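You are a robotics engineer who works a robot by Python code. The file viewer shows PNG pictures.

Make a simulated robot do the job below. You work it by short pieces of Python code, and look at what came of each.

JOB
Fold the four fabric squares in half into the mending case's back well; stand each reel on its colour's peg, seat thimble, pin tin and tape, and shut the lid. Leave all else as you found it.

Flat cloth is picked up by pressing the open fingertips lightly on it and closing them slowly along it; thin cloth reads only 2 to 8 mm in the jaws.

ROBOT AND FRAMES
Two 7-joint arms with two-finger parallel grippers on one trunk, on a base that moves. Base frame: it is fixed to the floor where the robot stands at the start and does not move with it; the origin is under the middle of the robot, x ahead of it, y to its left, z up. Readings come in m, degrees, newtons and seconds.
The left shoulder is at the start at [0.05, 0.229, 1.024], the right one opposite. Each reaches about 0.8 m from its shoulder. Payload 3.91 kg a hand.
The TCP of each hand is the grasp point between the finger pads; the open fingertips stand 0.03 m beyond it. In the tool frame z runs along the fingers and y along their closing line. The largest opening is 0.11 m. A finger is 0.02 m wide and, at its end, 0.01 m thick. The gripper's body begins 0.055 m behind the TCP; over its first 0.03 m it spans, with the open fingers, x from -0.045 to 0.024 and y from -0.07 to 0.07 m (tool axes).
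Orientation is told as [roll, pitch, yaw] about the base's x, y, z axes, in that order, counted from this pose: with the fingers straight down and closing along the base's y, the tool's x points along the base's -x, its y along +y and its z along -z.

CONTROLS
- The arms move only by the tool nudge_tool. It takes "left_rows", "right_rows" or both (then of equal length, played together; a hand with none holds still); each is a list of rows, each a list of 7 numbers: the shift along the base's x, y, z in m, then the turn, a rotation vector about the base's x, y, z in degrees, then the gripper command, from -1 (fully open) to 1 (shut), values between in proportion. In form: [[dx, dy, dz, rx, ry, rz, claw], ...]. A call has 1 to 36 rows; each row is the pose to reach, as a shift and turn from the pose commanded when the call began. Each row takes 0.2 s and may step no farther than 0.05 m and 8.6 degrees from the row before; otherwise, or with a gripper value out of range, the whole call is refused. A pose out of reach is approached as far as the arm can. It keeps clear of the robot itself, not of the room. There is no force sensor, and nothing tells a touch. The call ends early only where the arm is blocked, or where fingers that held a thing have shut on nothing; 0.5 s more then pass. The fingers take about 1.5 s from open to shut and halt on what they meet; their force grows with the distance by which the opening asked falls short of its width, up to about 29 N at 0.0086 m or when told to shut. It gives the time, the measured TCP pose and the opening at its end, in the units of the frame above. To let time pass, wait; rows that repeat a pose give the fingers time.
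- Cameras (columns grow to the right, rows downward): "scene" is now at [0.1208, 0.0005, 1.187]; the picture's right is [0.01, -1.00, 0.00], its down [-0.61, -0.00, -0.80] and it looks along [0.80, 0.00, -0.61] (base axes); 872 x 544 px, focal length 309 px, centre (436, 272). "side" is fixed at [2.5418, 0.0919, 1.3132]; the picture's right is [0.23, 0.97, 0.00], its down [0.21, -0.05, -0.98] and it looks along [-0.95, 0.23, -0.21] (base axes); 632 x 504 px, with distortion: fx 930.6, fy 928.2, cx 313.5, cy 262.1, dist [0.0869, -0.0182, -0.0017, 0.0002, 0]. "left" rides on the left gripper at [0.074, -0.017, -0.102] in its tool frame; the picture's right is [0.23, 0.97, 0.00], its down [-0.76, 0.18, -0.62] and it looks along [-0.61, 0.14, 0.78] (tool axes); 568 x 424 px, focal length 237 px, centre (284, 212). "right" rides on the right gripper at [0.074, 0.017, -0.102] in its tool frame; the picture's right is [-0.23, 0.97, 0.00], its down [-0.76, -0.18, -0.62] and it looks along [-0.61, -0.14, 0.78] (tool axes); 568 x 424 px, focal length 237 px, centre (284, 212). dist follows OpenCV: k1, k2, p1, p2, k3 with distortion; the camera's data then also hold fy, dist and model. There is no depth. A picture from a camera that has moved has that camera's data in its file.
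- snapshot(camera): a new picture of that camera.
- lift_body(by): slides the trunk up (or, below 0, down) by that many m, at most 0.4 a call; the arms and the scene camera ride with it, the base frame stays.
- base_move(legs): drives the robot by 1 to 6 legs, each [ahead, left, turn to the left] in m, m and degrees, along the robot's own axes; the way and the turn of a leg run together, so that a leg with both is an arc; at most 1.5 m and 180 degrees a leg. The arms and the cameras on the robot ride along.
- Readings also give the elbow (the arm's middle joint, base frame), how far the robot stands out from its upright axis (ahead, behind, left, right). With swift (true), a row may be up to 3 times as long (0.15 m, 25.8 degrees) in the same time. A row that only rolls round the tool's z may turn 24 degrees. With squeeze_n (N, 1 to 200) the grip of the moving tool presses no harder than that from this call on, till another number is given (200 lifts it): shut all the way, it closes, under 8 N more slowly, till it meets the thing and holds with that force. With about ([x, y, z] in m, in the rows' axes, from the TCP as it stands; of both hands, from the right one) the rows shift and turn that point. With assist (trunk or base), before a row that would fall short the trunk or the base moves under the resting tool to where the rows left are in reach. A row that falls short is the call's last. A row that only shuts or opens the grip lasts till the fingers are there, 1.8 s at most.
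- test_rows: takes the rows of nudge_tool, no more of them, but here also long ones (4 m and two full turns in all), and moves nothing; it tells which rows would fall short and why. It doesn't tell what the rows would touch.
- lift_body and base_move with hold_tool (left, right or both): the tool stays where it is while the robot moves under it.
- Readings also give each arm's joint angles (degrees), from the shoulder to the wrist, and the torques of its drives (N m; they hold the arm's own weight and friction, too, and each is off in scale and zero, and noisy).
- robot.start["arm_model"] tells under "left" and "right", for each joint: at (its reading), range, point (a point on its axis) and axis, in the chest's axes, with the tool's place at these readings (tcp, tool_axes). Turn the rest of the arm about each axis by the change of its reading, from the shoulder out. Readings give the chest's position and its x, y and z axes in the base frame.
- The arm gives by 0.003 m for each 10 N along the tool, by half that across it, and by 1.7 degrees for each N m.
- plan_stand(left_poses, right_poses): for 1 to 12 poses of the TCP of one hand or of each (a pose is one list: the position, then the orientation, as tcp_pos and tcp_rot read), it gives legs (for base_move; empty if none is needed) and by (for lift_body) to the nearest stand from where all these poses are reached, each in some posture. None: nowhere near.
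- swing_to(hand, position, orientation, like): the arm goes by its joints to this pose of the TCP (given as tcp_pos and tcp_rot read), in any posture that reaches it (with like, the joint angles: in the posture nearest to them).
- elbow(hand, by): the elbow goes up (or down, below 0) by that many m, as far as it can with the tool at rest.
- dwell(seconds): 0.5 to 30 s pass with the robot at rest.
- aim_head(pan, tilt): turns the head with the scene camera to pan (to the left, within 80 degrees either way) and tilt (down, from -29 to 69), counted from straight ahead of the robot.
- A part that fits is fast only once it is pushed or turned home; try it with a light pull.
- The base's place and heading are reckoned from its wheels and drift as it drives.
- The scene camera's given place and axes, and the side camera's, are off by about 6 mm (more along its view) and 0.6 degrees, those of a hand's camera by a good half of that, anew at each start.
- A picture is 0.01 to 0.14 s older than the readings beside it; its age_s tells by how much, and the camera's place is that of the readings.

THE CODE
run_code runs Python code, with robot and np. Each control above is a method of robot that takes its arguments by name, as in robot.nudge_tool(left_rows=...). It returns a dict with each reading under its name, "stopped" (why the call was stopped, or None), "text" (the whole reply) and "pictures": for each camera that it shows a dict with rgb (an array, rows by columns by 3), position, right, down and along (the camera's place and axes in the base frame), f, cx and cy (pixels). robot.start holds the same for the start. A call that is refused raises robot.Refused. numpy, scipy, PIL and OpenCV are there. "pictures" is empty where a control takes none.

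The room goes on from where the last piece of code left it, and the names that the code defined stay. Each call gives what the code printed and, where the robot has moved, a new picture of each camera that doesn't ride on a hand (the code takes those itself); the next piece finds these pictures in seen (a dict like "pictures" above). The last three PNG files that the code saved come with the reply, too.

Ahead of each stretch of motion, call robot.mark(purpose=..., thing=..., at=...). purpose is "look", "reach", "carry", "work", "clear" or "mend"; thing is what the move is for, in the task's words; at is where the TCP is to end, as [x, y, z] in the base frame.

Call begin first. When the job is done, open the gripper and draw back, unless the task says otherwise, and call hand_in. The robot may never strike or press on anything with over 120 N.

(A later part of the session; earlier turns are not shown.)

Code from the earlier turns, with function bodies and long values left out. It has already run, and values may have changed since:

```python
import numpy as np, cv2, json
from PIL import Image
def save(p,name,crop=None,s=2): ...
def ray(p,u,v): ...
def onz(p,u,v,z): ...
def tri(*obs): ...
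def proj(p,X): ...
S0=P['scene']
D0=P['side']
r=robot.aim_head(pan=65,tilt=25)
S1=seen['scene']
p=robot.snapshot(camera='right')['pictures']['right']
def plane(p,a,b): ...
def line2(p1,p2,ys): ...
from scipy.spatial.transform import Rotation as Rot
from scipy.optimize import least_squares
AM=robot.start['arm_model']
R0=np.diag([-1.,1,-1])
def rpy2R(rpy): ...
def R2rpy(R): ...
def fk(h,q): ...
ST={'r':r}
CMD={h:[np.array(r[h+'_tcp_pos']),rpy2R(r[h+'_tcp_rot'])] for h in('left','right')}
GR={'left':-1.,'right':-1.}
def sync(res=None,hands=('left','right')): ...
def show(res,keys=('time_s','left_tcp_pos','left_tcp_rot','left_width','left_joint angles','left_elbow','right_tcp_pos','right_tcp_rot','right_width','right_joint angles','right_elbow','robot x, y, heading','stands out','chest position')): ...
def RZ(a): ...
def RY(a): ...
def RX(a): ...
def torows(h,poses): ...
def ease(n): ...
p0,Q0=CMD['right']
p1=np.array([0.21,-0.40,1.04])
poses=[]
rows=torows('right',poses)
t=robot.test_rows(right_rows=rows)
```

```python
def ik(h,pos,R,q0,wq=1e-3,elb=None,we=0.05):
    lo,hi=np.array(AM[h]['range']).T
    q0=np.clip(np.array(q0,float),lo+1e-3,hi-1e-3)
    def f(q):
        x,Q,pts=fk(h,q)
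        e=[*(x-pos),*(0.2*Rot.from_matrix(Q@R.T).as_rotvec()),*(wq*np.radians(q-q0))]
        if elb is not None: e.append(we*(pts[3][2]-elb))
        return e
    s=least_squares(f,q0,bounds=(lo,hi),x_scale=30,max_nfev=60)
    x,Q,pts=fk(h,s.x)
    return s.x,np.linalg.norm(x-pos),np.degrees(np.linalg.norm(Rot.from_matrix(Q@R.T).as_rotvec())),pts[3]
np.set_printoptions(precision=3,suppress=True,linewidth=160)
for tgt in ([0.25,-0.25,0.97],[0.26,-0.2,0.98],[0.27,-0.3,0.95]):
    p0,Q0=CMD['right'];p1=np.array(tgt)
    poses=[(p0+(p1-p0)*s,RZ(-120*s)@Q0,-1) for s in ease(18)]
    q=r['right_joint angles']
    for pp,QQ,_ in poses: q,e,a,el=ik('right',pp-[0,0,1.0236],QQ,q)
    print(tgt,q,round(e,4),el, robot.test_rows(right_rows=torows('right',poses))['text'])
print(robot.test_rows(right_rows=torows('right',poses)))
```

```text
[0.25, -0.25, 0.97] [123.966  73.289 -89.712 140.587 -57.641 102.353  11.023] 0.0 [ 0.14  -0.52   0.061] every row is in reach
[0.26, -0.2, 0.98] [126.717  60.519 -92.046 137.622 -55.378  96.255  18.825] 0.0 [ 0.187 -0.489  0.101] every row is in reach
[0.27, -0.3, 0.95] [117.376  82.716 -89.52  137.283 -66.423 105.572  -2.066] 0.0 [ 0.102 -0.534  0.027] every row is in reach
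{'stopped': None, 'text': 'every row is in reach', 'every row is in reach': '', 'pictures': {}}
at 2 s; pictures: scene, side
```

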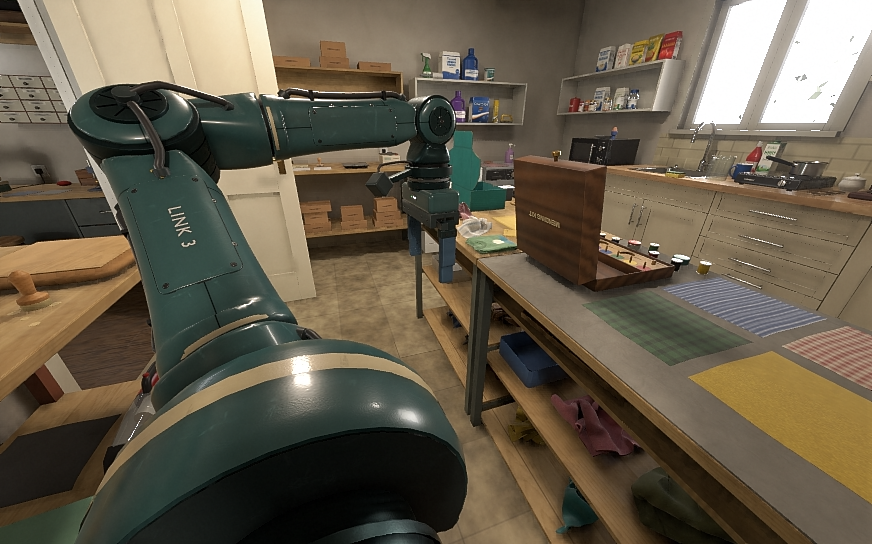

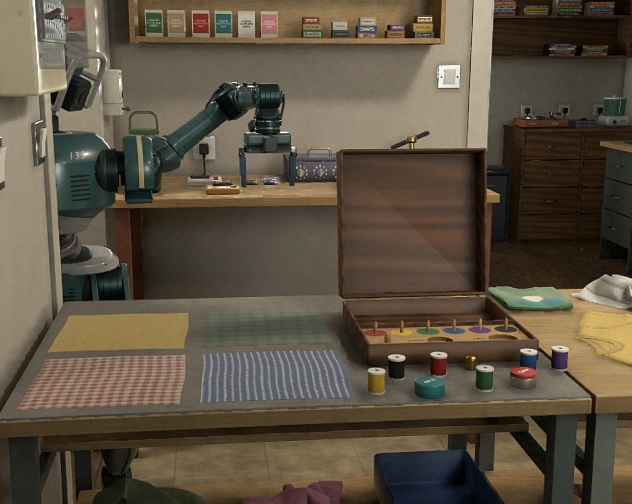

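```python
def play(L=None,R=None,test=False,**kw):
    a={}
    if L is not None: a['left_rows']=torows('left',L)
    if R is not None: a['right_rows']=torows('right',R)
    if test:
        t=robot.test_rows(**a);print(t['text']);return t
    res=robot.nudge_tool(**a,**kw)
    for h,PP in(('left',L),('right',R)):
        if PP is not None:
            CMD[h]=[np.array(PP[-1][0],float),PP[-1][1].copy()];GR[h]=PP[-1][2]
            d=np.array(res[h+'_tcp_pos'])-CMD[h][0]
            if res['stopped'] or np.linalg.norm(d)>0.003: print('!!',h,'off by',d,res['stopped'])
    ST['r']=res
    return res
p0,Q0=CMD['right'];p1=np.array([0.25,-0.25,0.97])
poses=[(p0+(p1-p0)*s,RZ(-97*s)@Q0,-1) for s in ease(15)]
robot.mark(purpose='reach',thing='fabric squares (arm in for the way round the table)',at=list(p1))
r=play(R=poses);show(r)
print(r['text'])
```

```text
stopped: None
  time_s 5.2
  left_tcp_pos [0.2687, 0.5158, 1.0328]
  left_tcp_rot [-0.1, -0.4, 0.4]
  left_width 0.11
  left_joint angles [30.2, 129.2, -24.7, 102.9, 125.0, -92.5, -4.4]
  left_elbow [-0.029, 0.4749, 1.197]
  right_tcp_pos [0.2492, -0.2501, 0.9701]
  right_tcp_rot [-0.3, 0.5, -97.2]
  right_width 0.11
  right_joint angles [119.4, 73.4, -84.8, 140.7, -57.8, 103.4, -11.1]
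  right_elbow [0.1431, -0.5199, 1.078]
  robot x, y, heading [-0.0018, 0.0026, -0.0]
  stands out [0.32, 0.3, 0.59, 0.58]
  chest position [0.0003, 0.0002, 1.0236]
time_s: 5.2
left_tcp_pos: [0.2687, 0.5158, 1.0328]
left_tcp_rot: [-0.1, -0.4, 0.4]
left_width: 0.11
left_joint angles: [30.2, 129.2, -24.7, 102.9, 125.0, -92.5, -4.4]
left_joint torques: [2.59, 8.84, 7.18, -3.35, -0.15, -0.02, 0.06]
left_elbow: [-0.029, 0.4749, 1.197]
right_tcp_pos: [0.2492, -0.2501, 0.9701]
right_tcp_rot: [-0.3, 0.5, -97.2]
right_width: 0.11
right_joint angles: [119.4, 73.4, -84.8, 140.7, -57.8, 103.4, -11.1]
right_joint torques: [4.85, -3.89, 2.39, -3.41, -0.15, 0.04, 0.01]
right_elbow: [0.1431, -0.5199, 1.078]
right joints allow a turn about the tool's z of: [190.0, -160.0]
trunk travel left (down, up): [-0.244, 0.259]
robot x, y, heading: [-0.0018, 0.0026, -0.0]
stands out: [0.32, 0.3, 0.59, 0.58]
chest position: [0.0003, 0.0002, 1.0236]
chest axes: [[1.0, 0.0, -0.0001], [0.0, 1.0, -0.0001], [0.0001, 0.0001, 1.0]]
head pan, tilt: [65.0, 25.0]
at 5 s; pictures: scene, side
```

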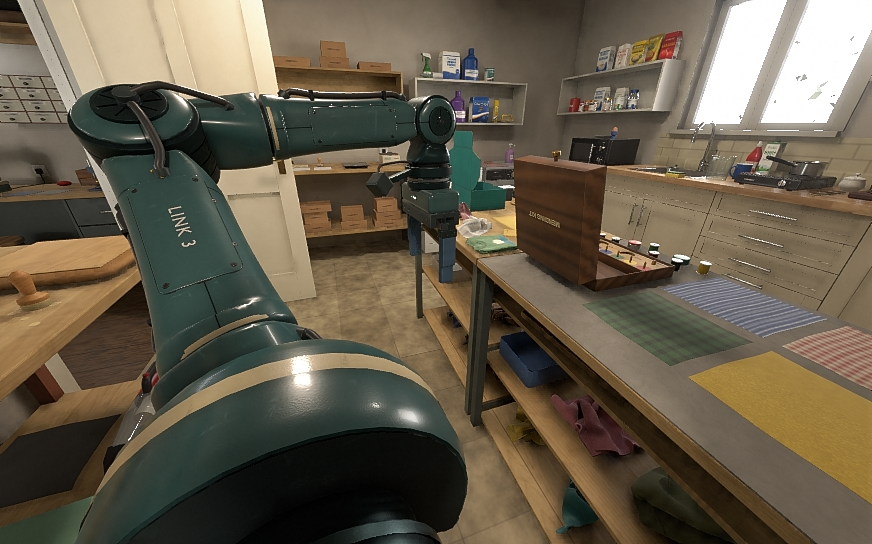

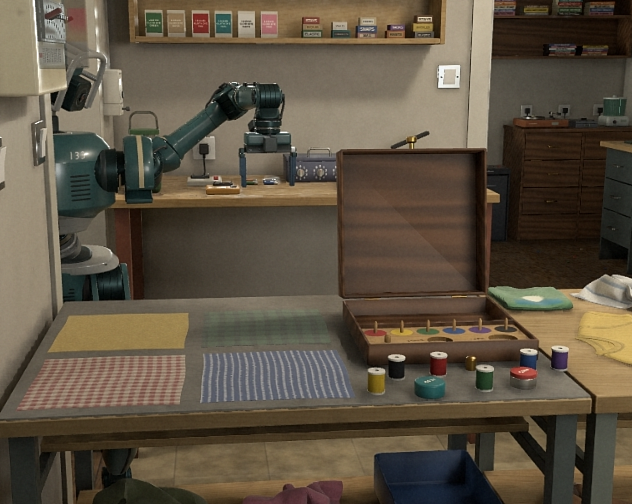

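```python
for z in(0,0.2,0.3,0.5): print(z,onz(S1,146,380,z),onz(S1,125,425,z),onz(S1,140,380,z), onz(S1,95,497,z))
save(S1,'a.png',(80,340,190,480),7)
save(robot.snapshot(camera='right')['pictures']['right'],'b.png',None,2)
save(D0,'c.png',(60,410,632,504),2.5)
```

```text
0 [-0.794  1.859  0.   ] [-0.784  1.554  0.   ] [-0.823  1.873  0.   ] [-0.762  1.214  0.   ]
0.2 [-0.651  1.566  0.2  ] [-0.643  1.311  0.2  ] [-0.675  1.577  0.2  ] [-0.624  1.028  0.2  ]
0.3 [-0.579  1.419  0.3  ] [-0.572  1.189  0.3  ] [-0.601  1.429  0.3  ] [-0.555  0.934  0.3  ]
0.5 [-0.436  1.126  0.5  ] [-0.43   0.947  0.5  ] [-0.453  1.134  0.5  ] [-0.417  0.748  0.5  ]
at 5 s; pictures: a.png, b.png, c.png
```

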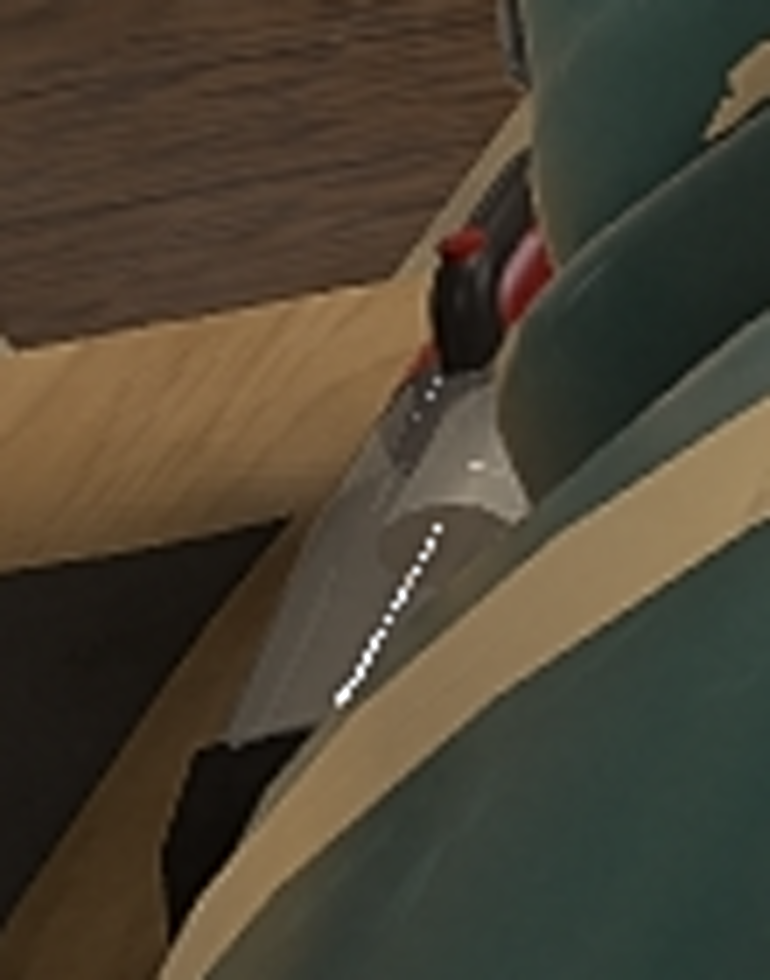

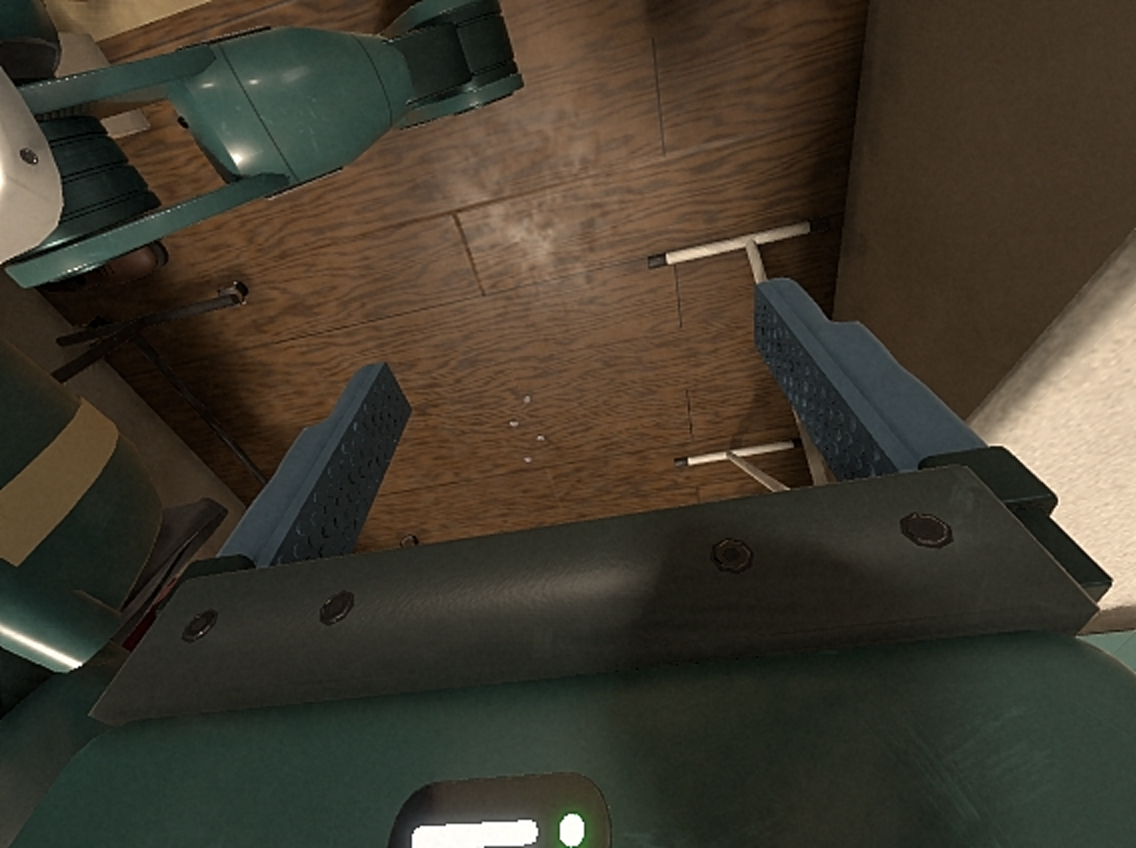

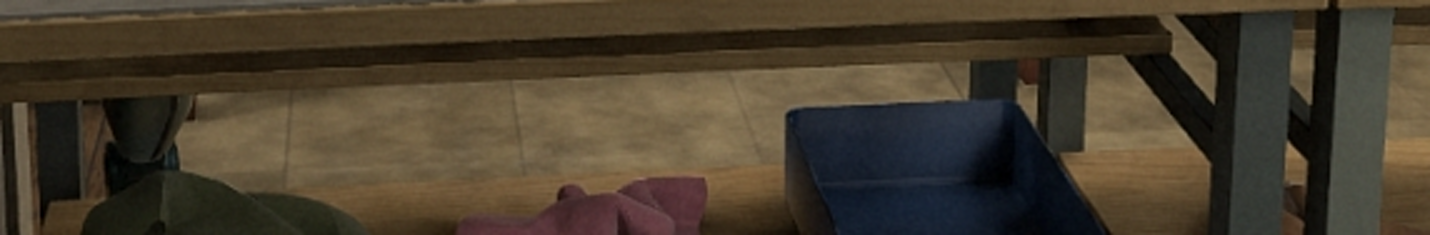

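```python
def leg(a,b):
    th=np.radians(b[2]-a[2]);d=RZ(-a[2])[:2,:2]@(np.array(b[:2])-np.array(a[:2]))
    if abs(th)>1e-6:
        V=np.array([[np.sin(th),-(1-np.cos(th))],[1-np.cos(th),np.sin(th)]])/th;d=np.linalg.solve(V,d)
    return [float(d[0]),float(d[1]),float(b[2]-a[2])]
def drive(wps,**kw):
    a=list(ST['r']['robot x, y, heading']);legs=[]
    for b in wps:
        b=list(b);b[2]=a[2]+(b[2]-a[2]+180)%360-180
        legs.append(leg(a,b));a=b
    print('legs',np.array(legs))
    res=robot.base_move(legs=legs,**kw);ST['r']=res;sync(res);return res
robot.mark(purpose='reach',thing='fabric squares (drive round the table)',at=[0.56,1.88,1.03])
r=drive([(0.05,0.4,-7.2),(0.22,1.4,-7.2)]);show(r)
```

```text
legs [[ 0.027  0.4   -7.2  ]
 [ 0.043  1.013  0.   ]]
stopped: None
  time_s 17.8
  left_tcp_pos [0.5362, 1.8721, 1.0329]
  left_tcp_rot [-0.1, -0.4, -5.8]
  left_width 0.11
  left_joint angles [30.2, 129.2, -24.7, 102.9, 125.0, -92.5, -4.4]
  left_elbow [0.2349, 1.8629, 1.197]
  right_tcp_pos [0.4345, 1.1132, 0.9696]
  right_tcp_rot [-0.3, 0.4, -103.3]
  right_width 0.11
  right_joint angles [119.4, 73.3, -84.9, 140.7, -57.9, 103.3, -11.1]
  right_elbow [0.299, 0.8558, 1.0779]
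  robot x, y, heading [0.2121, 1.3835, -6.4]
  stands out [0.32, 0.3, 0.59, 0.58]
  chest position [0.2131, 1.3886, 1.024]
at 18 s; pictures: scene, side
```

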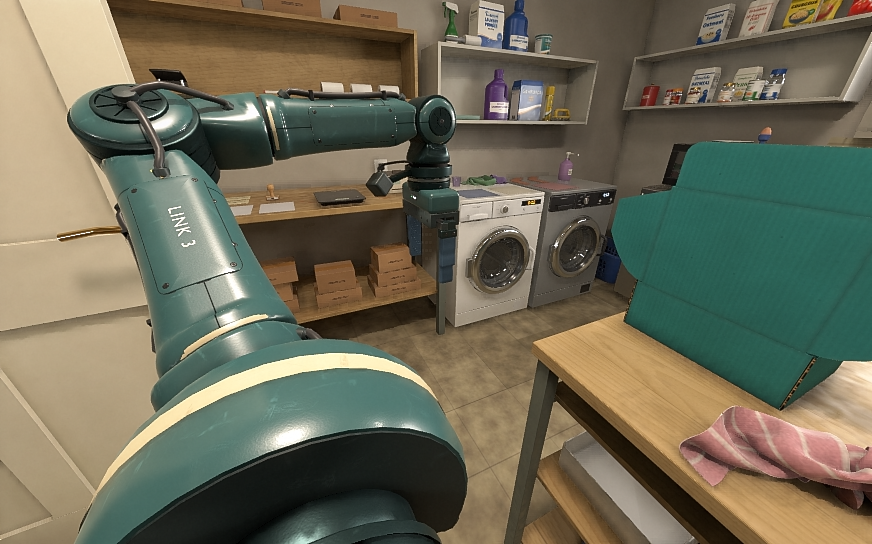

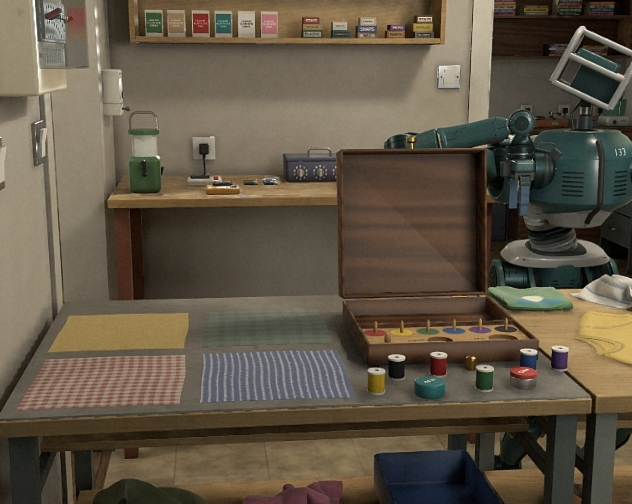

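```python
S2=seen['scene']
for n,(u,v,z) in dict(corner=(534,342,0.8),endedge=(625,312,0.8),benchleg=(440,334,0),washer=(455,327,0),washer2=(528,309,0),dryer=(592,293,0),blue=(612,283,0),doorbot=(60,544,0),cartonL=(625,320,0.8),cartonR=(783,410,0.8)).items():
    print(n,onz(S2,u,v,z))
print('door tip top',tri((S1,276,97),(S2,139,86)), )
print('door tip plane', plane(S1,(263,0),(316,297)), plane(S2,(104,0),(139,86)))
pa=plane(S1,(263,0),(316,297));pb=plane(S2,(104,0),(139,86))
for z in(0.5,1.0,1.4): print(np.linalg.solve(np.array([pa[0],pb[0],[0,0,1]]),[pa[1],pb[1],z]))
print('carton top',tri((S1,455,131),(S2,872,147)),tri((S1,472,131),(S2,690,143)))
print('handle',onz(S2,60,237,1.0),onz(S2,122,230,1.0))
save(robot.snapshot(camera='left')['pictures']['left'],'b.png',None,2)
```

```text
corner [0.741 1.811 0.8  ]
endedge [1.02  1.778 0.8  ]
benchleg [1.165 2.856 0.   ]
washer [1.292 2.87  0.   ]
washer2 [1.879 2.778 0.   ]
dryer [2.502 2.684 0.   ]
blue [2.81  2.704 0.   ]
doorbot [-0.463  2.544  0.   ]
cartonL [0.986 1.758 0.8  ]
cartonR [0.948 1.483 0.8  ]
door tip top (array([0.102, 2.782, 1.359]), [0.0435, 0.0435])
door tip plane (array([-1.   ,  0.022,  0.008]), np.float64(-0.05919286917719198)) (array([-0.989, -0.142, -0.051]), np.float64(-0.5584873829086113))
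[0.127 2.881 0.5  ]
[0.127 2.703 1.   ]
[0.127 2.56  1.4  ]
carton top (array([0.844, 1.527, 1.192]), [0.0025, 0.0025]) (array([1.093, 1.784, 1.185]), [0.0064, 0.0064])
handle [-0.06   2.406  1.   ] [0.038 2.403 1.   ]
at 18 s; pictures: b.png
```

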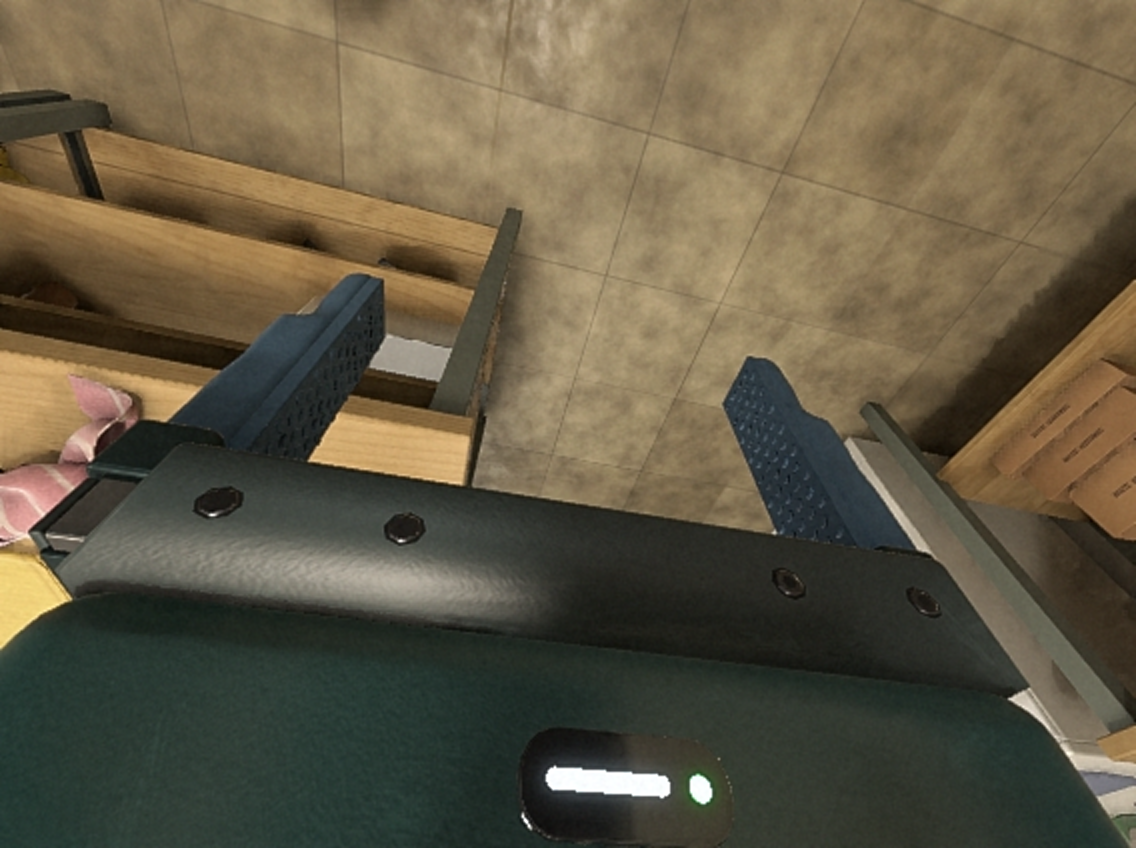

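```python
from matplotlib.path import Path as MP
```

```text
Traceback (most recent call last):
  File "code13", line 2, in <module>
    from matplotlib.path import Path as MP
ModuleNotFoundError: No module named 'matplotlib'
at 18 s; pictures: none, as the robot has not moved
```

```python
def sweep(a,b,n=20):
    l=leg(a,b);out=[]
    for s in np.linspace(0,1,n):
        th=np.radians(l[2]*s);d=np.array(l[:2])*s
        if abs(th)>1e-6: d=np.array([[np.sin(th),-(1-np.cos(th))],[1-np.cos(th),np.sin(th)]])/th@d
        out.append((*(np.array(a[:2])+RZ(a[2])[:2,:2]@d),a[2]+l[2]*s))
    return out
def boxd(pose,P,box):
    q=RZ(-pose[2])[:2,:2]@(np.array(P)-pose[:2]);x0,x1,y0,y1=box
    return np.hypot(max(x0-q[0],0,q[0]-x1),max(y0-q[1],0,q[1]-y1))
def seg(a,b,n=30): return [np.array(a)+(np.array(b)-a)*s for s in np.linspace(0,1,n)]
obs={'table':seg((0.62,0.9),(0.741,1.811))+seg((0.741,1.811),(1.425,1.725)),'door':seg((0.12,2.41),(-0.6,2.55)),'far':seg((0,2.97),(2.5,2.63)),'bench':seg((-0.24,1.37),(-0.33,0.7)),'carton':[(0.97,1.84),(0.84,1.78),(0.82,1.5),(1.3,1.73)]}
wps=[r['robot x, y, heading'],(0.305,1.86,-8),(0.435,2.115,-45),(0.82,2.31,-95),(1.40,2.25,-97)]
for a,b in zip(wps,wps[1:]):
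    sw=sweep(a,b)
    print(b,{k:(round(min(boxd(np.array(s),P,(-0.3,0.3,-0.3,0.3)) for s in sw for P in v),3),round(min(boxd(np.array(s),P,(-0.15,0.32,-0.59,0.59)) for s in sw for P in v),3)) for k,v in obs.items()})
```

```text
(0.305, 1.86, -8) {'table': (np.float64(0.139), np.float64(0.119)), 'door': (np.float64(0.219), np.float64(0.102)), 'far': (np.float64(0.758), np.float64(0.468)), 'bench': (np.float64(0.148), np.float64(0.298)), 'carton': (np.float64(0.241), np.float64(0.221))}
(0.435, 2.115, -45) {'table': (np.float64(0.131), np.float64(0.111)), 'door': (np.float64(0.073), np.float64(0.11)), 'far': (np.float64(0.37), np.float64(0.228)), 'bench': (np.float64(0.312), np.float64(0.238)), 'carton': (np.float64(0.223), np.float64(0.203))}
(0.82, 2.31, -95) {'table': (np.float64(0.131), np.float64(0.111)), 'door': (np.float64(0.06), np.float64(0.02)), 'far': (np.float64(0.206), np.float64(0.204)), 'bench': (np.float64(0.704), np.float64(0.414)), 'carton': (np.float64(0.155), np.float64(0.135))}
(1.4, 2.25, -97) {'table': (np.float64(0.204), np.float64(0.184)), 'door': (np.float64(0.406), np.float64(0.116)), 'far': (np.float64(0.221), np.float64(0.364)), 'bench': (np.float64(0.993), np.float64(0.806)), 'carton': (np.float64(0.154), np.float64(0.134))}
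at 18 s; pictures: none, as the robot has not moved
```

```python
wps=[r['robot x, y, heading'],(0.315,1.86,-8),(0.585,2.205,-68),(0.92,2.29,-96),(1.40,2.25,-97)]
for a,b in zip(wps,wps[1:]):
    sw=sweep(a,b)
    print(b,{k:(float(round(min(boxd(np.array(s),P,(-0.3,0.3,-0.3,0.3)) for s in sw for P in v),3)),float(round(min(min(boxd(np.array(s),P,(-0.1,0.32,0,0.59)),boxd(np.array(s),P,(0.0,0.32,-0.59,0))) for s in sw for P in v),3))) for k,v in obs.items()})
robot.mark(purpose='reach',thing='fabric squares (drive round the table)',at=[1.88,1.92,1.03])
r=drive(wps[1:]);show(r)
```

```text
(0.315, 1.86, -8) {'table': (0.129, 0.109), 'door': (0.218, 0.16), 'far': (0.756, 0.467), 'bench': (0.148, 0.354), 'carton': (0.231, 0.211)}
(0.585, 2.205, -68) {'table': (0.124, 0.104), 'door': (0.083, 0.17), 'far': (0.27, 0.262), 'bench': (0.319, 0.343), 'carton': (0.183, 0.163)}
(0.92, 2.29, -96) {'table': (0.124, 0.104), 'door': (0.084, 0.184), 'far': (0.224, 0.3), 'bench': (0.795, 0.509), 'carton': (0.142, 0.122)}
(1.4, 2.25, -97) {'table': (0.195, 0.175), 'door': (0.508, 0.221), 'far': (0.221, 0.417), 'bench': (1.056, 0.855), 'carton': (0.142, 0.122)}
legs [[  0.042   0.486  -1.6  ]
 [  0.      0.459 -60.   ]
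 [ -0.038   0.347 -28.   ]
 [ -0.015   0.481  -1.   ]]
stopped: None
  time_s 34.1
  left_tcp_pos [1.878, 1.8978, 1.0326]
  left_tcp_rot [-0.1, -0.4, -97.9]
  left_width 0.11
  left_joint angles [30.2, 129.1, -24.7, 102.9, 125.1, -92.5, -4.4]
  left_elbow [1.8799, 2.1989, 1.197]
  right_tcp_pos [1.1233, 2.0272, 0.9697]
  right_tcp_rot [-0.3, 0.4, 164.6]
  right_width 0.11
  right_joint angles [119.4, 73.3, -84.9, 140.7, -57.9, 103.3, -11.1]
  right_elbow [0.871, 2.172, 1.0779]
  robot x, y, heading [1.4092, 2.235, -98.4]
  stands out [0.32, 0.3, 0.59, 0.58]
  chest position [1.4064, 2.2382, 1.0238]
at 34 s; pictures: scene, side
```

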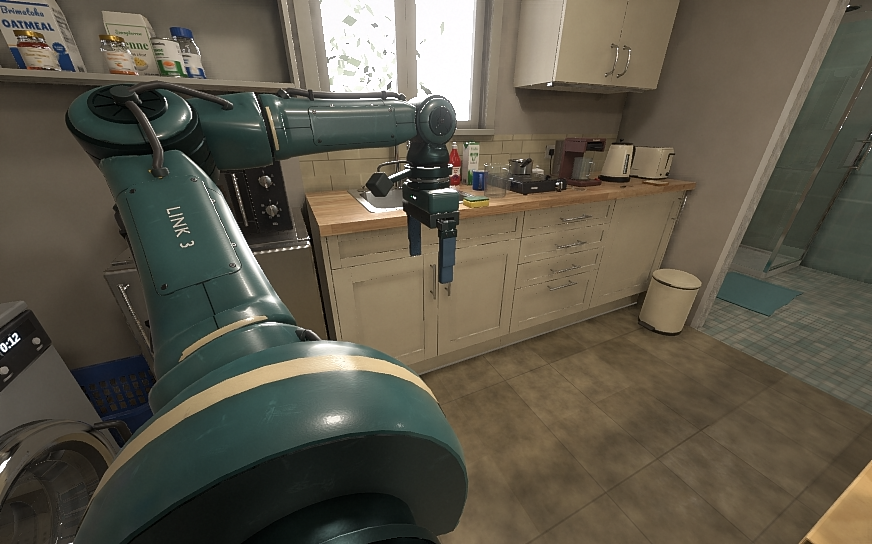

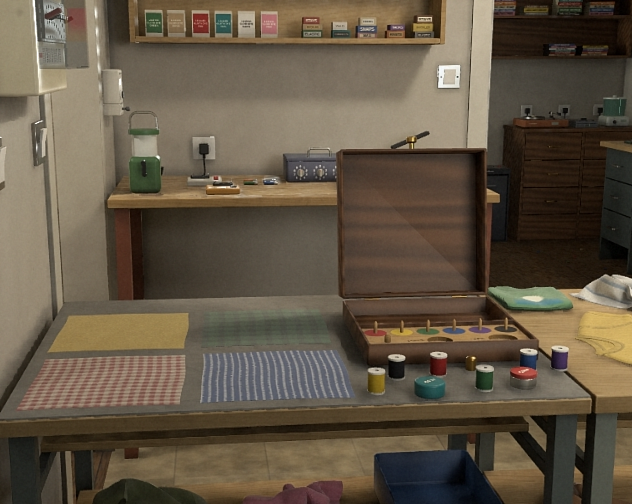

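```python
S3=seen['scene']
for n,(u,v,z) in dict(corner=(803,541,0.8),edge=(872,459,0.8),cab=(420,375,0),cab2=(630,306,0),bin=(660,335,0),thr=(700,332,0),thr2=(872,415,0)).items():
    print(n,onz(S3,u,v,z))
```

```text
corner [1.415 1.723 0.8  ]
edge [1.386 1.512 0.8  ]
cab [2.594 1.527 0.   ]
cab2 [ 2.343 -0.146  0.   ]
bin [2.051 0.058 0.   ]
thr [ 1.922 -0.195  0.   ]
thr2 [ 1.221 -0.092  0.   ]
at 34 s; pictures: none, as the robot has not moved
```

```python
WO=np.array([1.185,-0.055,0]);WH=172.8
def W2B(X,Y,Z=0): return WO+RZ(WH)@np.array([X,Y,Z])
def B2W(p): return RZ(-WH)@(np.array(p)-WO)
g=W2B(-0.41,-0.76)
wps=[r['robot x, y, heading'],(1.87,1.67,-187.2),(g[0],g[1],-187.2)]
obs['table']+=seg((1.415,1.723),(1.185,-0.055));obs['cab']=seg((2.62,2.4),(2.28,-0.1));obs['bin']=[(2.0,0.1),(2.1,0.14)]
for a,b in zip(wps,wps[1:]):
    sw=sweep(a,b)
    print(b,{k:(float(round(min(boxd(np.array(s),P,(-0.3,0.3,-0.3,0.3)) for s in sw for P in v),3)),float(round(min(min(boxd(np.array(s),P,(-0.1,0.32,0,0.59)),boxd(np.array(s),P,(0.0,0.32,-0.59,0))) for s in sw for P in v),3))) for k,v in obs.items()})
robot.mark(purpose='reach',thing='fabric squares (drive round the table)',at=[float(x) for x in W2B(-0.14,-0.24,1.03)])
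r=drive(wps[1:]);
robot.mark(purpose='look',thing='fabric squares and mending case',at=r['left_tcp_pos'])
r=robot.aim_head(pan=12,tilt=38);show(r)
```

```text
(1.87, 1.67, -187.2) {'table': (0.146, 0.126), 'door': (1.001, 0.711), 'far': (0.18, 0.259), 'bench': (1.445, 1.2), 'carton': (0.173, 0.135), 'cab': (0.299, 0.322), 'bin': (1.195, 0.954)}
(np.float64(1.687020285047807), np.float64(0.6476205472376384), -187.2) {'table': (0.107, 0.086), 'door': (1.544, 1.503), 'far': (0.734, 0.446), 'bench': (1.704, 1.682), 'carton': (0.257, 0.222), 'cab': (0.342, 0.539), 'bin': (0.219, 0.275)}
legs [[ -0.028   0.807 -88.8  ]
 [  0.053   1.037   0.   ]]
stopped: None
  time_s 52.4
  left_tcp_pos [1.2166, 0.2063, 1.0331]
  left_tcp_rot [-0.1, -0.4, 168.5]
  left_width 0.11
  left_joint angles [30.2, 129.2, -24.7, 102.9, 125.0, -92.5, -4.4]
  left_elbow [1.5161, 0.1849, 1.197]
  right_tcp_pos [1.3935, 0.9512, 0.9698]
  right_tcp_rot [-0.3, 0.4, 70.9]
  right_width 0.11
  right_joint angles [119.4, 73.3, -84.9, 140.7, -57.9, 103.3, -11.2]
  right_elbow [1.554, 1.194, 1.0779]
  robot x, y, heading [1.5845, 0.6585, 168.1]
  stands out [0.32, 0.3, 0.59, 0.58]
  chest position [1.586, 0.6553, 1.0237]
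at 52 s; pictures: scene, side
```

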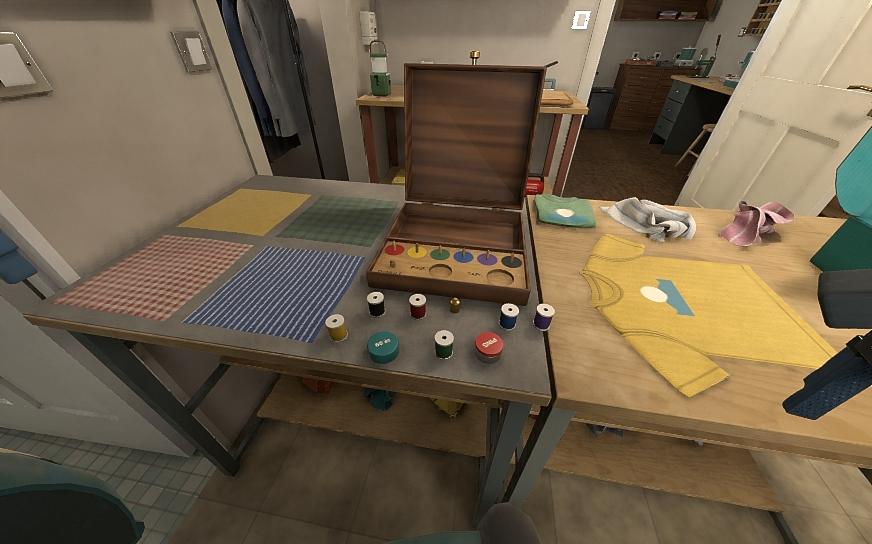

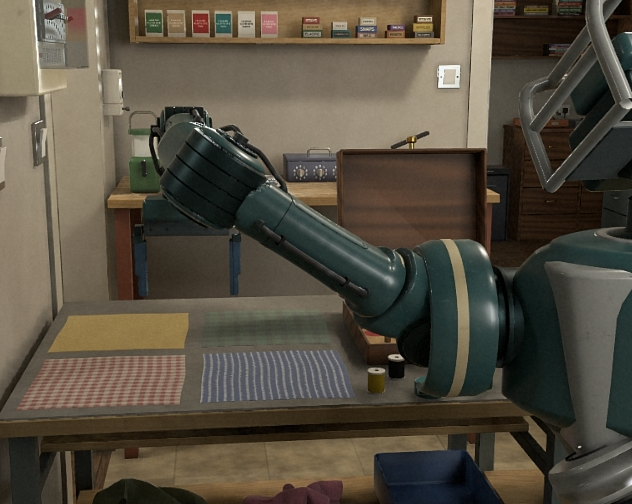

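```python
S4=seen['scene']
print(S4['position'],B2W(S4['position']),B2W([*r['robot x, y, heading'][:2],0]))
for n,(u,v,z) in dict(FL=(22,315,0.8),FR=(551,396,0.8),BL=(256,175,0.8),BR=(527,196,0.8),legL=(232,476,0),legR=(478,530,0),legL2=(160,345,0.76),legR2=(510,402,0.76)).items():
    print(n,B2W(onz(S4,u,v,z)))
for z in(0.1,0.2,0.3,0.45): print('shelf',z,B2W(onz(S4,257,416,z)),B2W(onz(S4,482,455,z)))
save(S4,'a.png',(20,160,420,360),3.5)
save(S4,'b.png',(310,190,570,380),5)
save(robot.snapshot(camera='left')['pictures']['left'],'c.png',None,2)
```

```text
[1.467 0.661 1.186] [-0.19  -0.746  1.186] [-0.307 -0.758  0.   ]
FL [0.093 0.009 0.8  ]
FR [ 0.053 -0.871  0.8  ]
BL [ 0.759 -0.008  0.8  ]
BR [ 0.7   -0.907  0.8  ]
legL [ 0.121 -0.012  0.   ]
legR [ 0.081 -0.84   0.   ]
legL2 [ 0.091 -0.232  0.76 ]
legR2 [ 0.061 -0.823  0.76 ]
shelf 0.1 [ 0.281 -0.041  0.1  ] [ 0.252 -0.841  0.1  ]
shelf 0.2 [ 0.238 -0.106  0.2  ] [ 0.211 -0.832  0.2  ]
shelf 0.3 [ 0.195 -0.171  0.3  ] [ 0.171 -0.824  0.3  ]
shelf 0.45 [ 0.13  -0.268  0.45 ] [ 0.11 -0.81  0.45]
at 52 s; pictures: a.png, b.png, c.png
```

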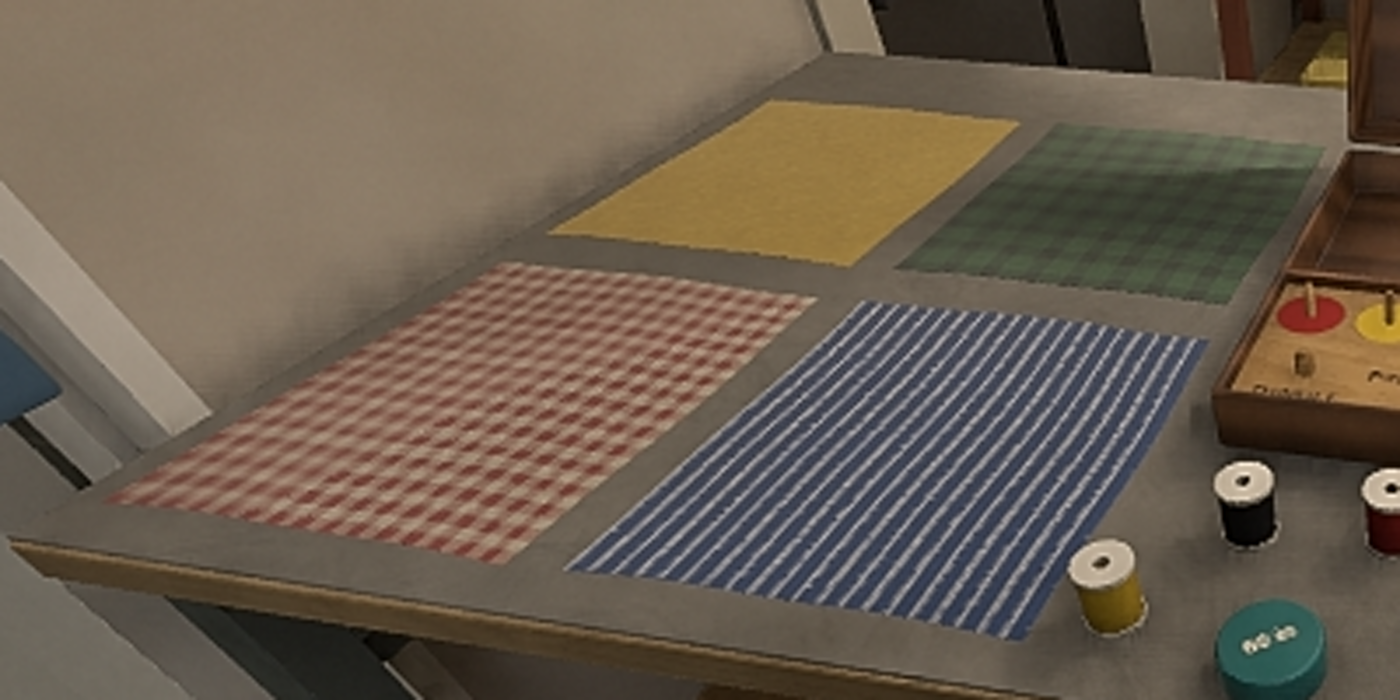

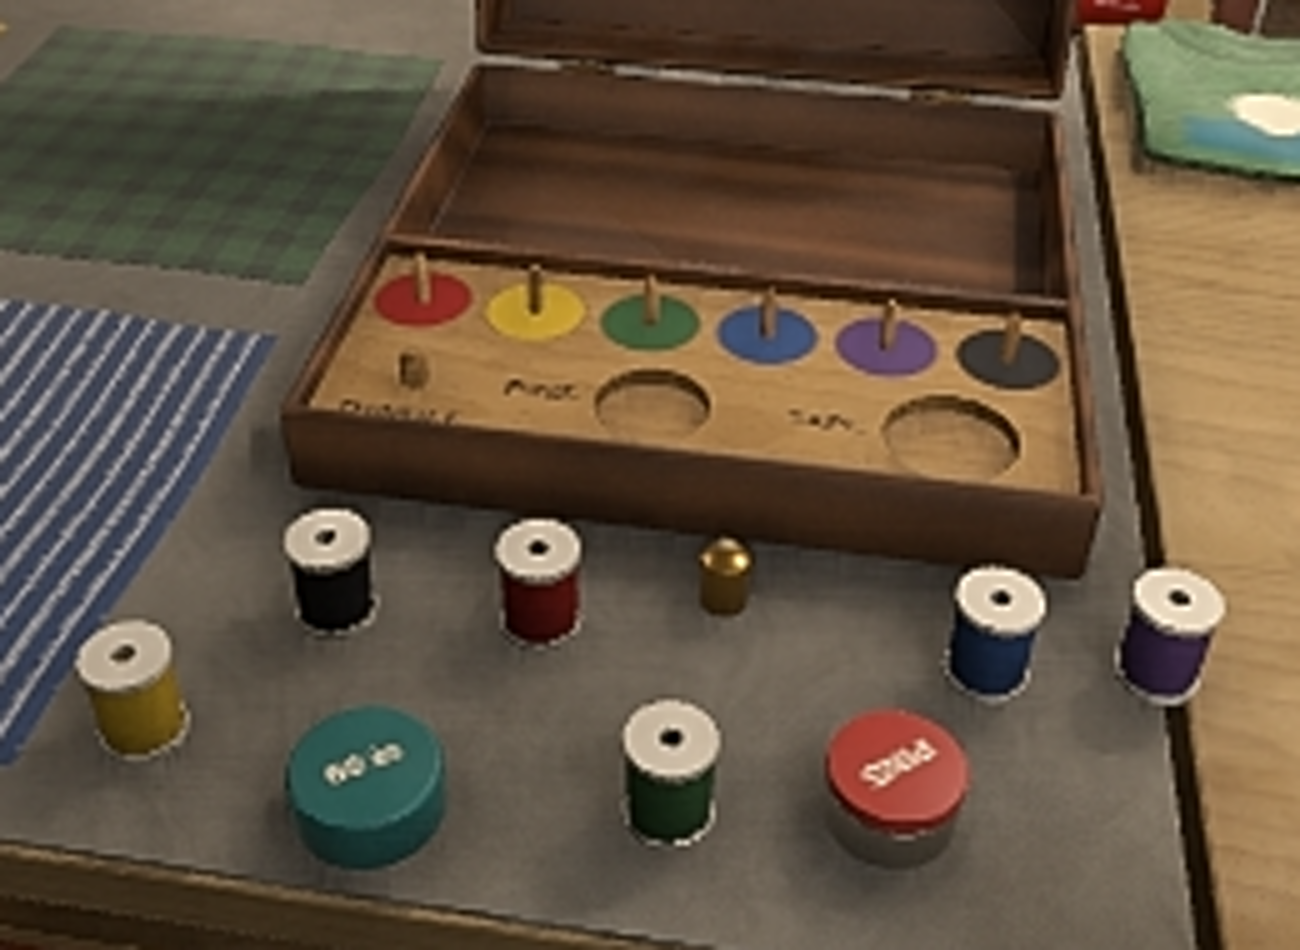

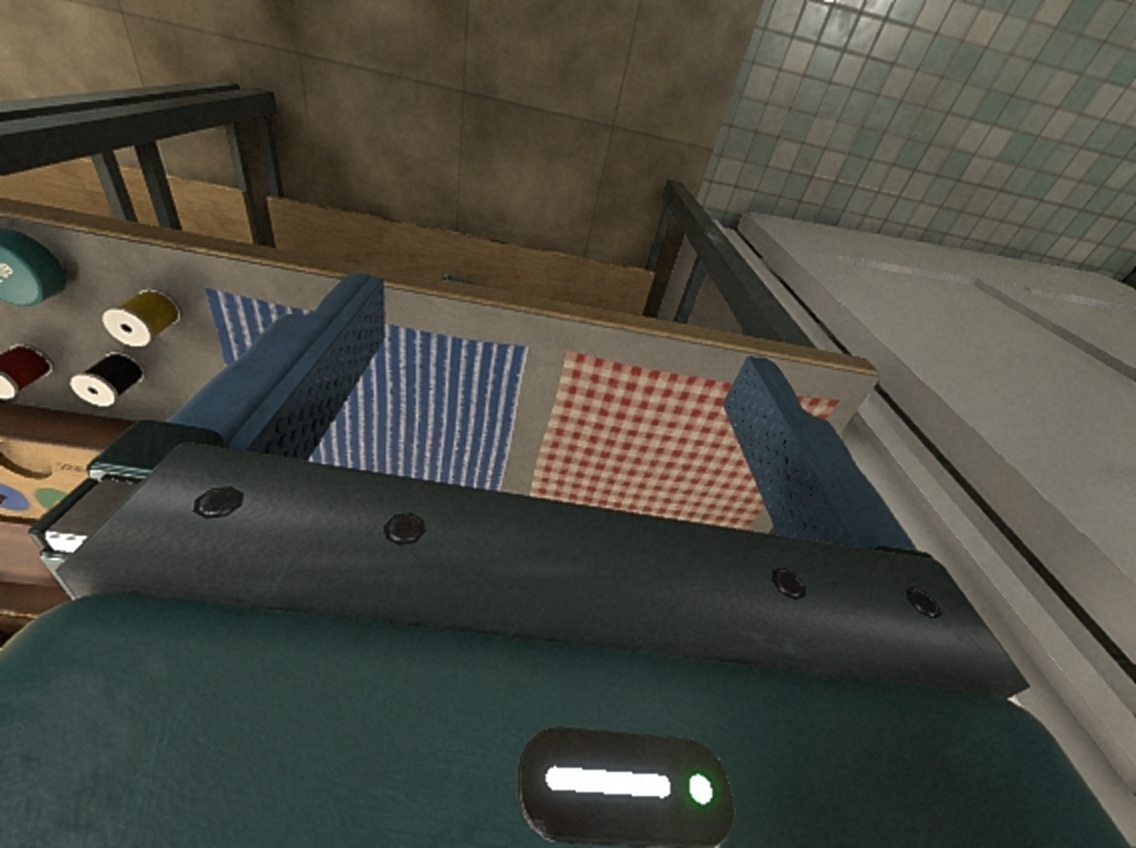

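```python
a=onz(S4,22,315,0.8);b=onz(S4,551,396,0.8);c=onz(S4,256,175,0.8);d=onz(S4,527,196,0.8)
print(np.degrees(np.arctan2(*(a-b)[[1,0]]))-90+360,np.degrees(np.arctan2(*(c-a)[[1,0]])),np.degrees(np.arctan2(*(d-b)[[1,0]])))
WH=170.4;WO=np.array([a[0],a[1],0])
def projN(p,X):
    X=X-np.array(p['position']);z=X@p['along']
    z=np.where(z>1e-3,z,1e-3)
    return np.stack([p['cx']+p['f']*(X@p['right'])/z,p['cy']+p['f']*(X@p['down'])/z],-1)
def topview(p,z,X0,X1,Y0,Y1,s=1000,name=None,grid=0.05,marks=()):
    # rows: X from X1 (top) down to X0 ; cols: Y from Y1 (left) to Y0
    xs=X1-(np.arange(int((X1-X0)*s))+.5)/s;ys=Y1-(np.arange(int((Y1-Y0)*s))+.5)/s
    XX,YY=np.meshgrid(xs,ys,indexing='ij')
    Pw=np.stack([XX,YY,np.full_like(XX,z)],-1)@RZ(WH).T+WO
    uv=projN(p,Pw).astype(np.float32)-0.5
    im=cv2.remap(np.ascontiguousarray(p['rgb']),uv[...,0],uv[...,1],cv2.INTER_CUBIC)
    raw=im.copy()
    if grid:
        for x in np.arange(np.ceil(X0/grid)*grid,X1,grid):
            v=int((X1-x)*s);cv2.putText(im,'%.2f'%x,(0,v+4),0,0.4,(255,255,0),1)
            for y in np.arange(np.ceil(Y0/grid)*grid,Y1,grid):
                u=int((Y1-y)*s);cv2.drawMarker(im,(u,v),(0,255,255),cv2.MARKER_CROSS,5,1)
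        for y in np.arange(np.ceil(Y0/grid)*grid,Y1,grid):
            cv2.putText(im,'%.2f'%y,(int((Y1-y)*s)-18,12),0,0.4,(255,255,0),1)
    for m in marks: cv2.drawMarker(im,(int((Y1-m[1])*s),int((X1-m[0])*s)),(255,0,255),cv2.MARKER_TILTED_CROSS,9,1)
    if name: Image.fromarray(im).save(name)
    return raw
topview(S4,0.802,-0.05,0.7,-0.95,0.05,1300,'a.png')
L4=robot.snapshot(camera='left')['pictures']['left']
topview(L4,0.802,-0.05,0.4,-0.95,0.05,1300,'b.png')
print('robot',B2W([*r['robot x, y, heading'][:2],0]),B2W(r['chest position']),r['robot x, y, heading'][2]-WH)
for n,A,B in[('blueNL',(182,322.5),(264,174)),('redNR',(163,321),(284,176.5)),('blueNR',(313,342.5),(102.5,144.5)),('yreel',(334.8,320.7),(63,164)),('kreel',(375,297.5),(47,195)),('tableFL',(22,315),(440,187))]:
    X,e=tri((S4,*A),(L4,*B));print(n,B2W(X),e)
```

```text
170.1584677411143 171.2615582027745 169.64582395873038
robot [-0.368 -0.783  0.   ] [-0.37  -0.781  1.024] -2.3000000000000114
blueNL [ 0.034 -0.286  0.801] [0.0032, 0.0032]
redNR [ 0.031 -0.254  0.803] [0.0036, 0.0036]
blueNR [ 0.031 -0.524  0.802] [0.0034, 0.0034]
yreel [ 0.05  -0.559  0.838] [0.0038, 0.0038]
kreel [ 0.112 -0.603  0.837] [0.004, 0.004]
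tableFL [0.004 0.007 0.797] [0.0021, 0.0021]
at 52 s; pictures: a.png, b.png
```

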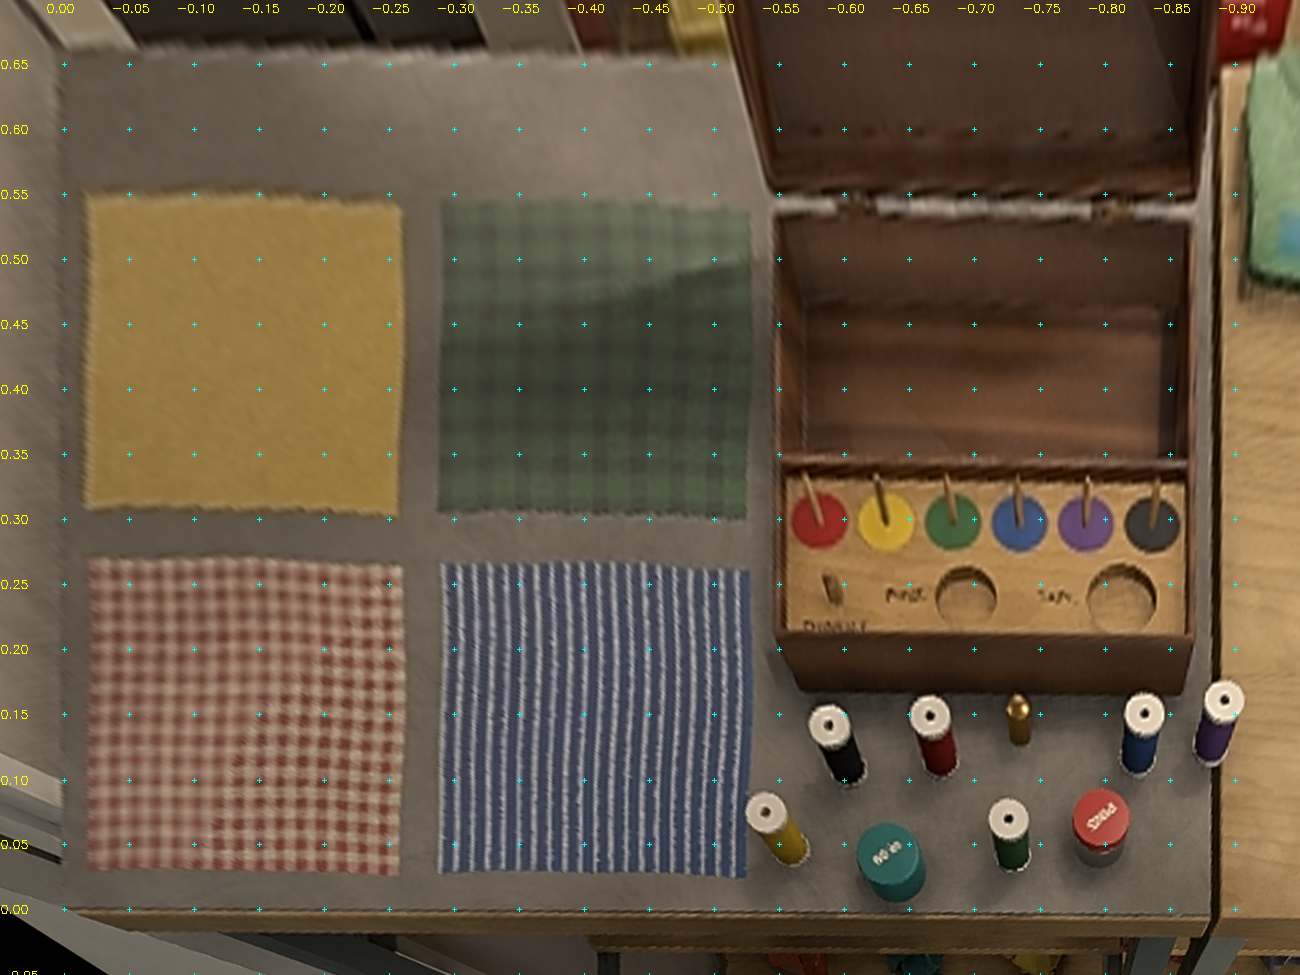

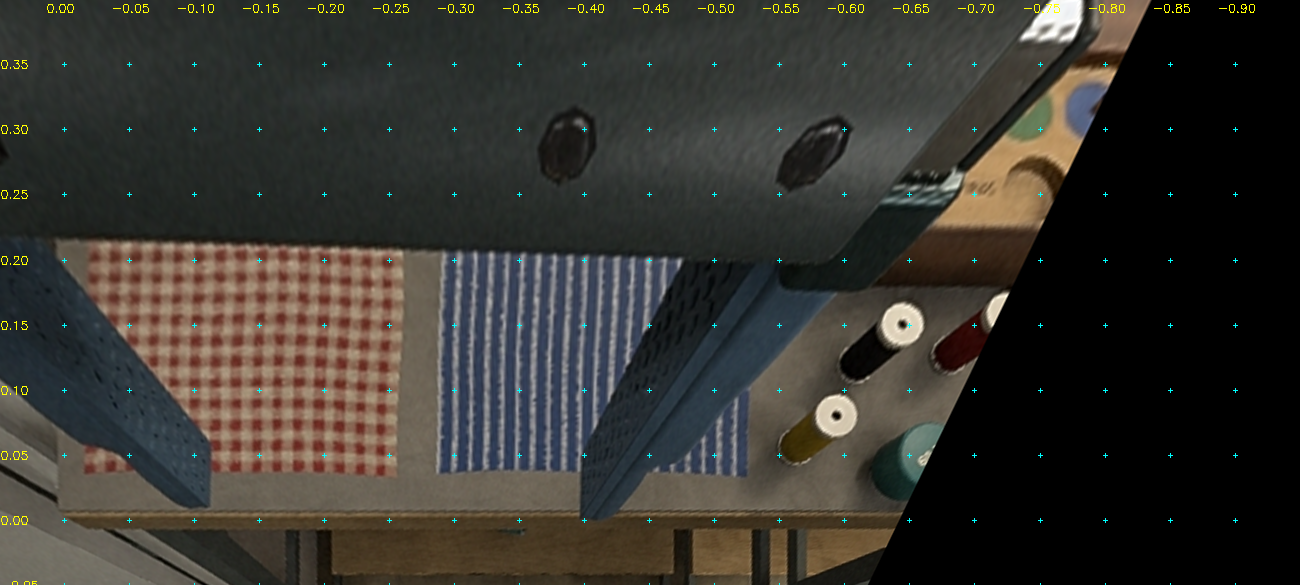

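```python
g=W2B(-0.322,-0.65)
robot.mark(purpose='reach',thing='fabric squares (working stand)',at=[float(x) for x in W2B(-0.05,-0.135,1.03)])
r=drive([(g[0],g[1],WH)]);show(r)
print('robot',B2W([*r['robot x, y, heading'][:2],0]),B2W(r['chest position']),r['robot x, y, heading'][2]-WH)
S5=robot.snapshot(camera='scene')['pictures']['scene'];L5=robot.snapshot(camera='left')['pictures']['left'];R5=robot.snapshot(camera='right')['pictures']['right'];r5=r
topview(S5,0.802,-0.05,0.7,-0.95,0.05,1300,'a.png')
save(L5,'b.png',None,2);save(R5,'c.png',None,2)
```

```text
legs [[0.043 0.134 2.3  ]]
stopped: None
  time_s 54.3
  left_tcp_pos [1.1699, 0.0684, 1.0332]
  left_tcp_rot [-0.1, -0.4, 170.9]
  left_width 0.11
  left_joint angles [30.1, 129.1, -24.7, 102.9, 125.1, -92.5, -4.4]
  left_elbow [1.47, 0.0589, 1.1968]
  right_tcp_pos [1.3145, 0.8199, 0.9696]
  right_tcp_rot [-0.3, 0.4, 73.4]
  right_width 0.11
  right_joint angles [119.4, 73.3, -84.9, 140.7, -57.9, 103.3, -11.1]
  right_elbow [1.4637, 1.0692, 1.0781]
  robot x, y, heading [1.5191, 0.5292, 170.4]
  stands out [0.32, 0.3, 0.59, 0.58]
  chest position [1.5198, 0.5328, 1.0238]
robot [-0.325 -0.645  0.   ] [-0.325 -0.649  1.024] 0.0
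at 54 s; pictures: scene, side, a.png, b.png, c.png
```

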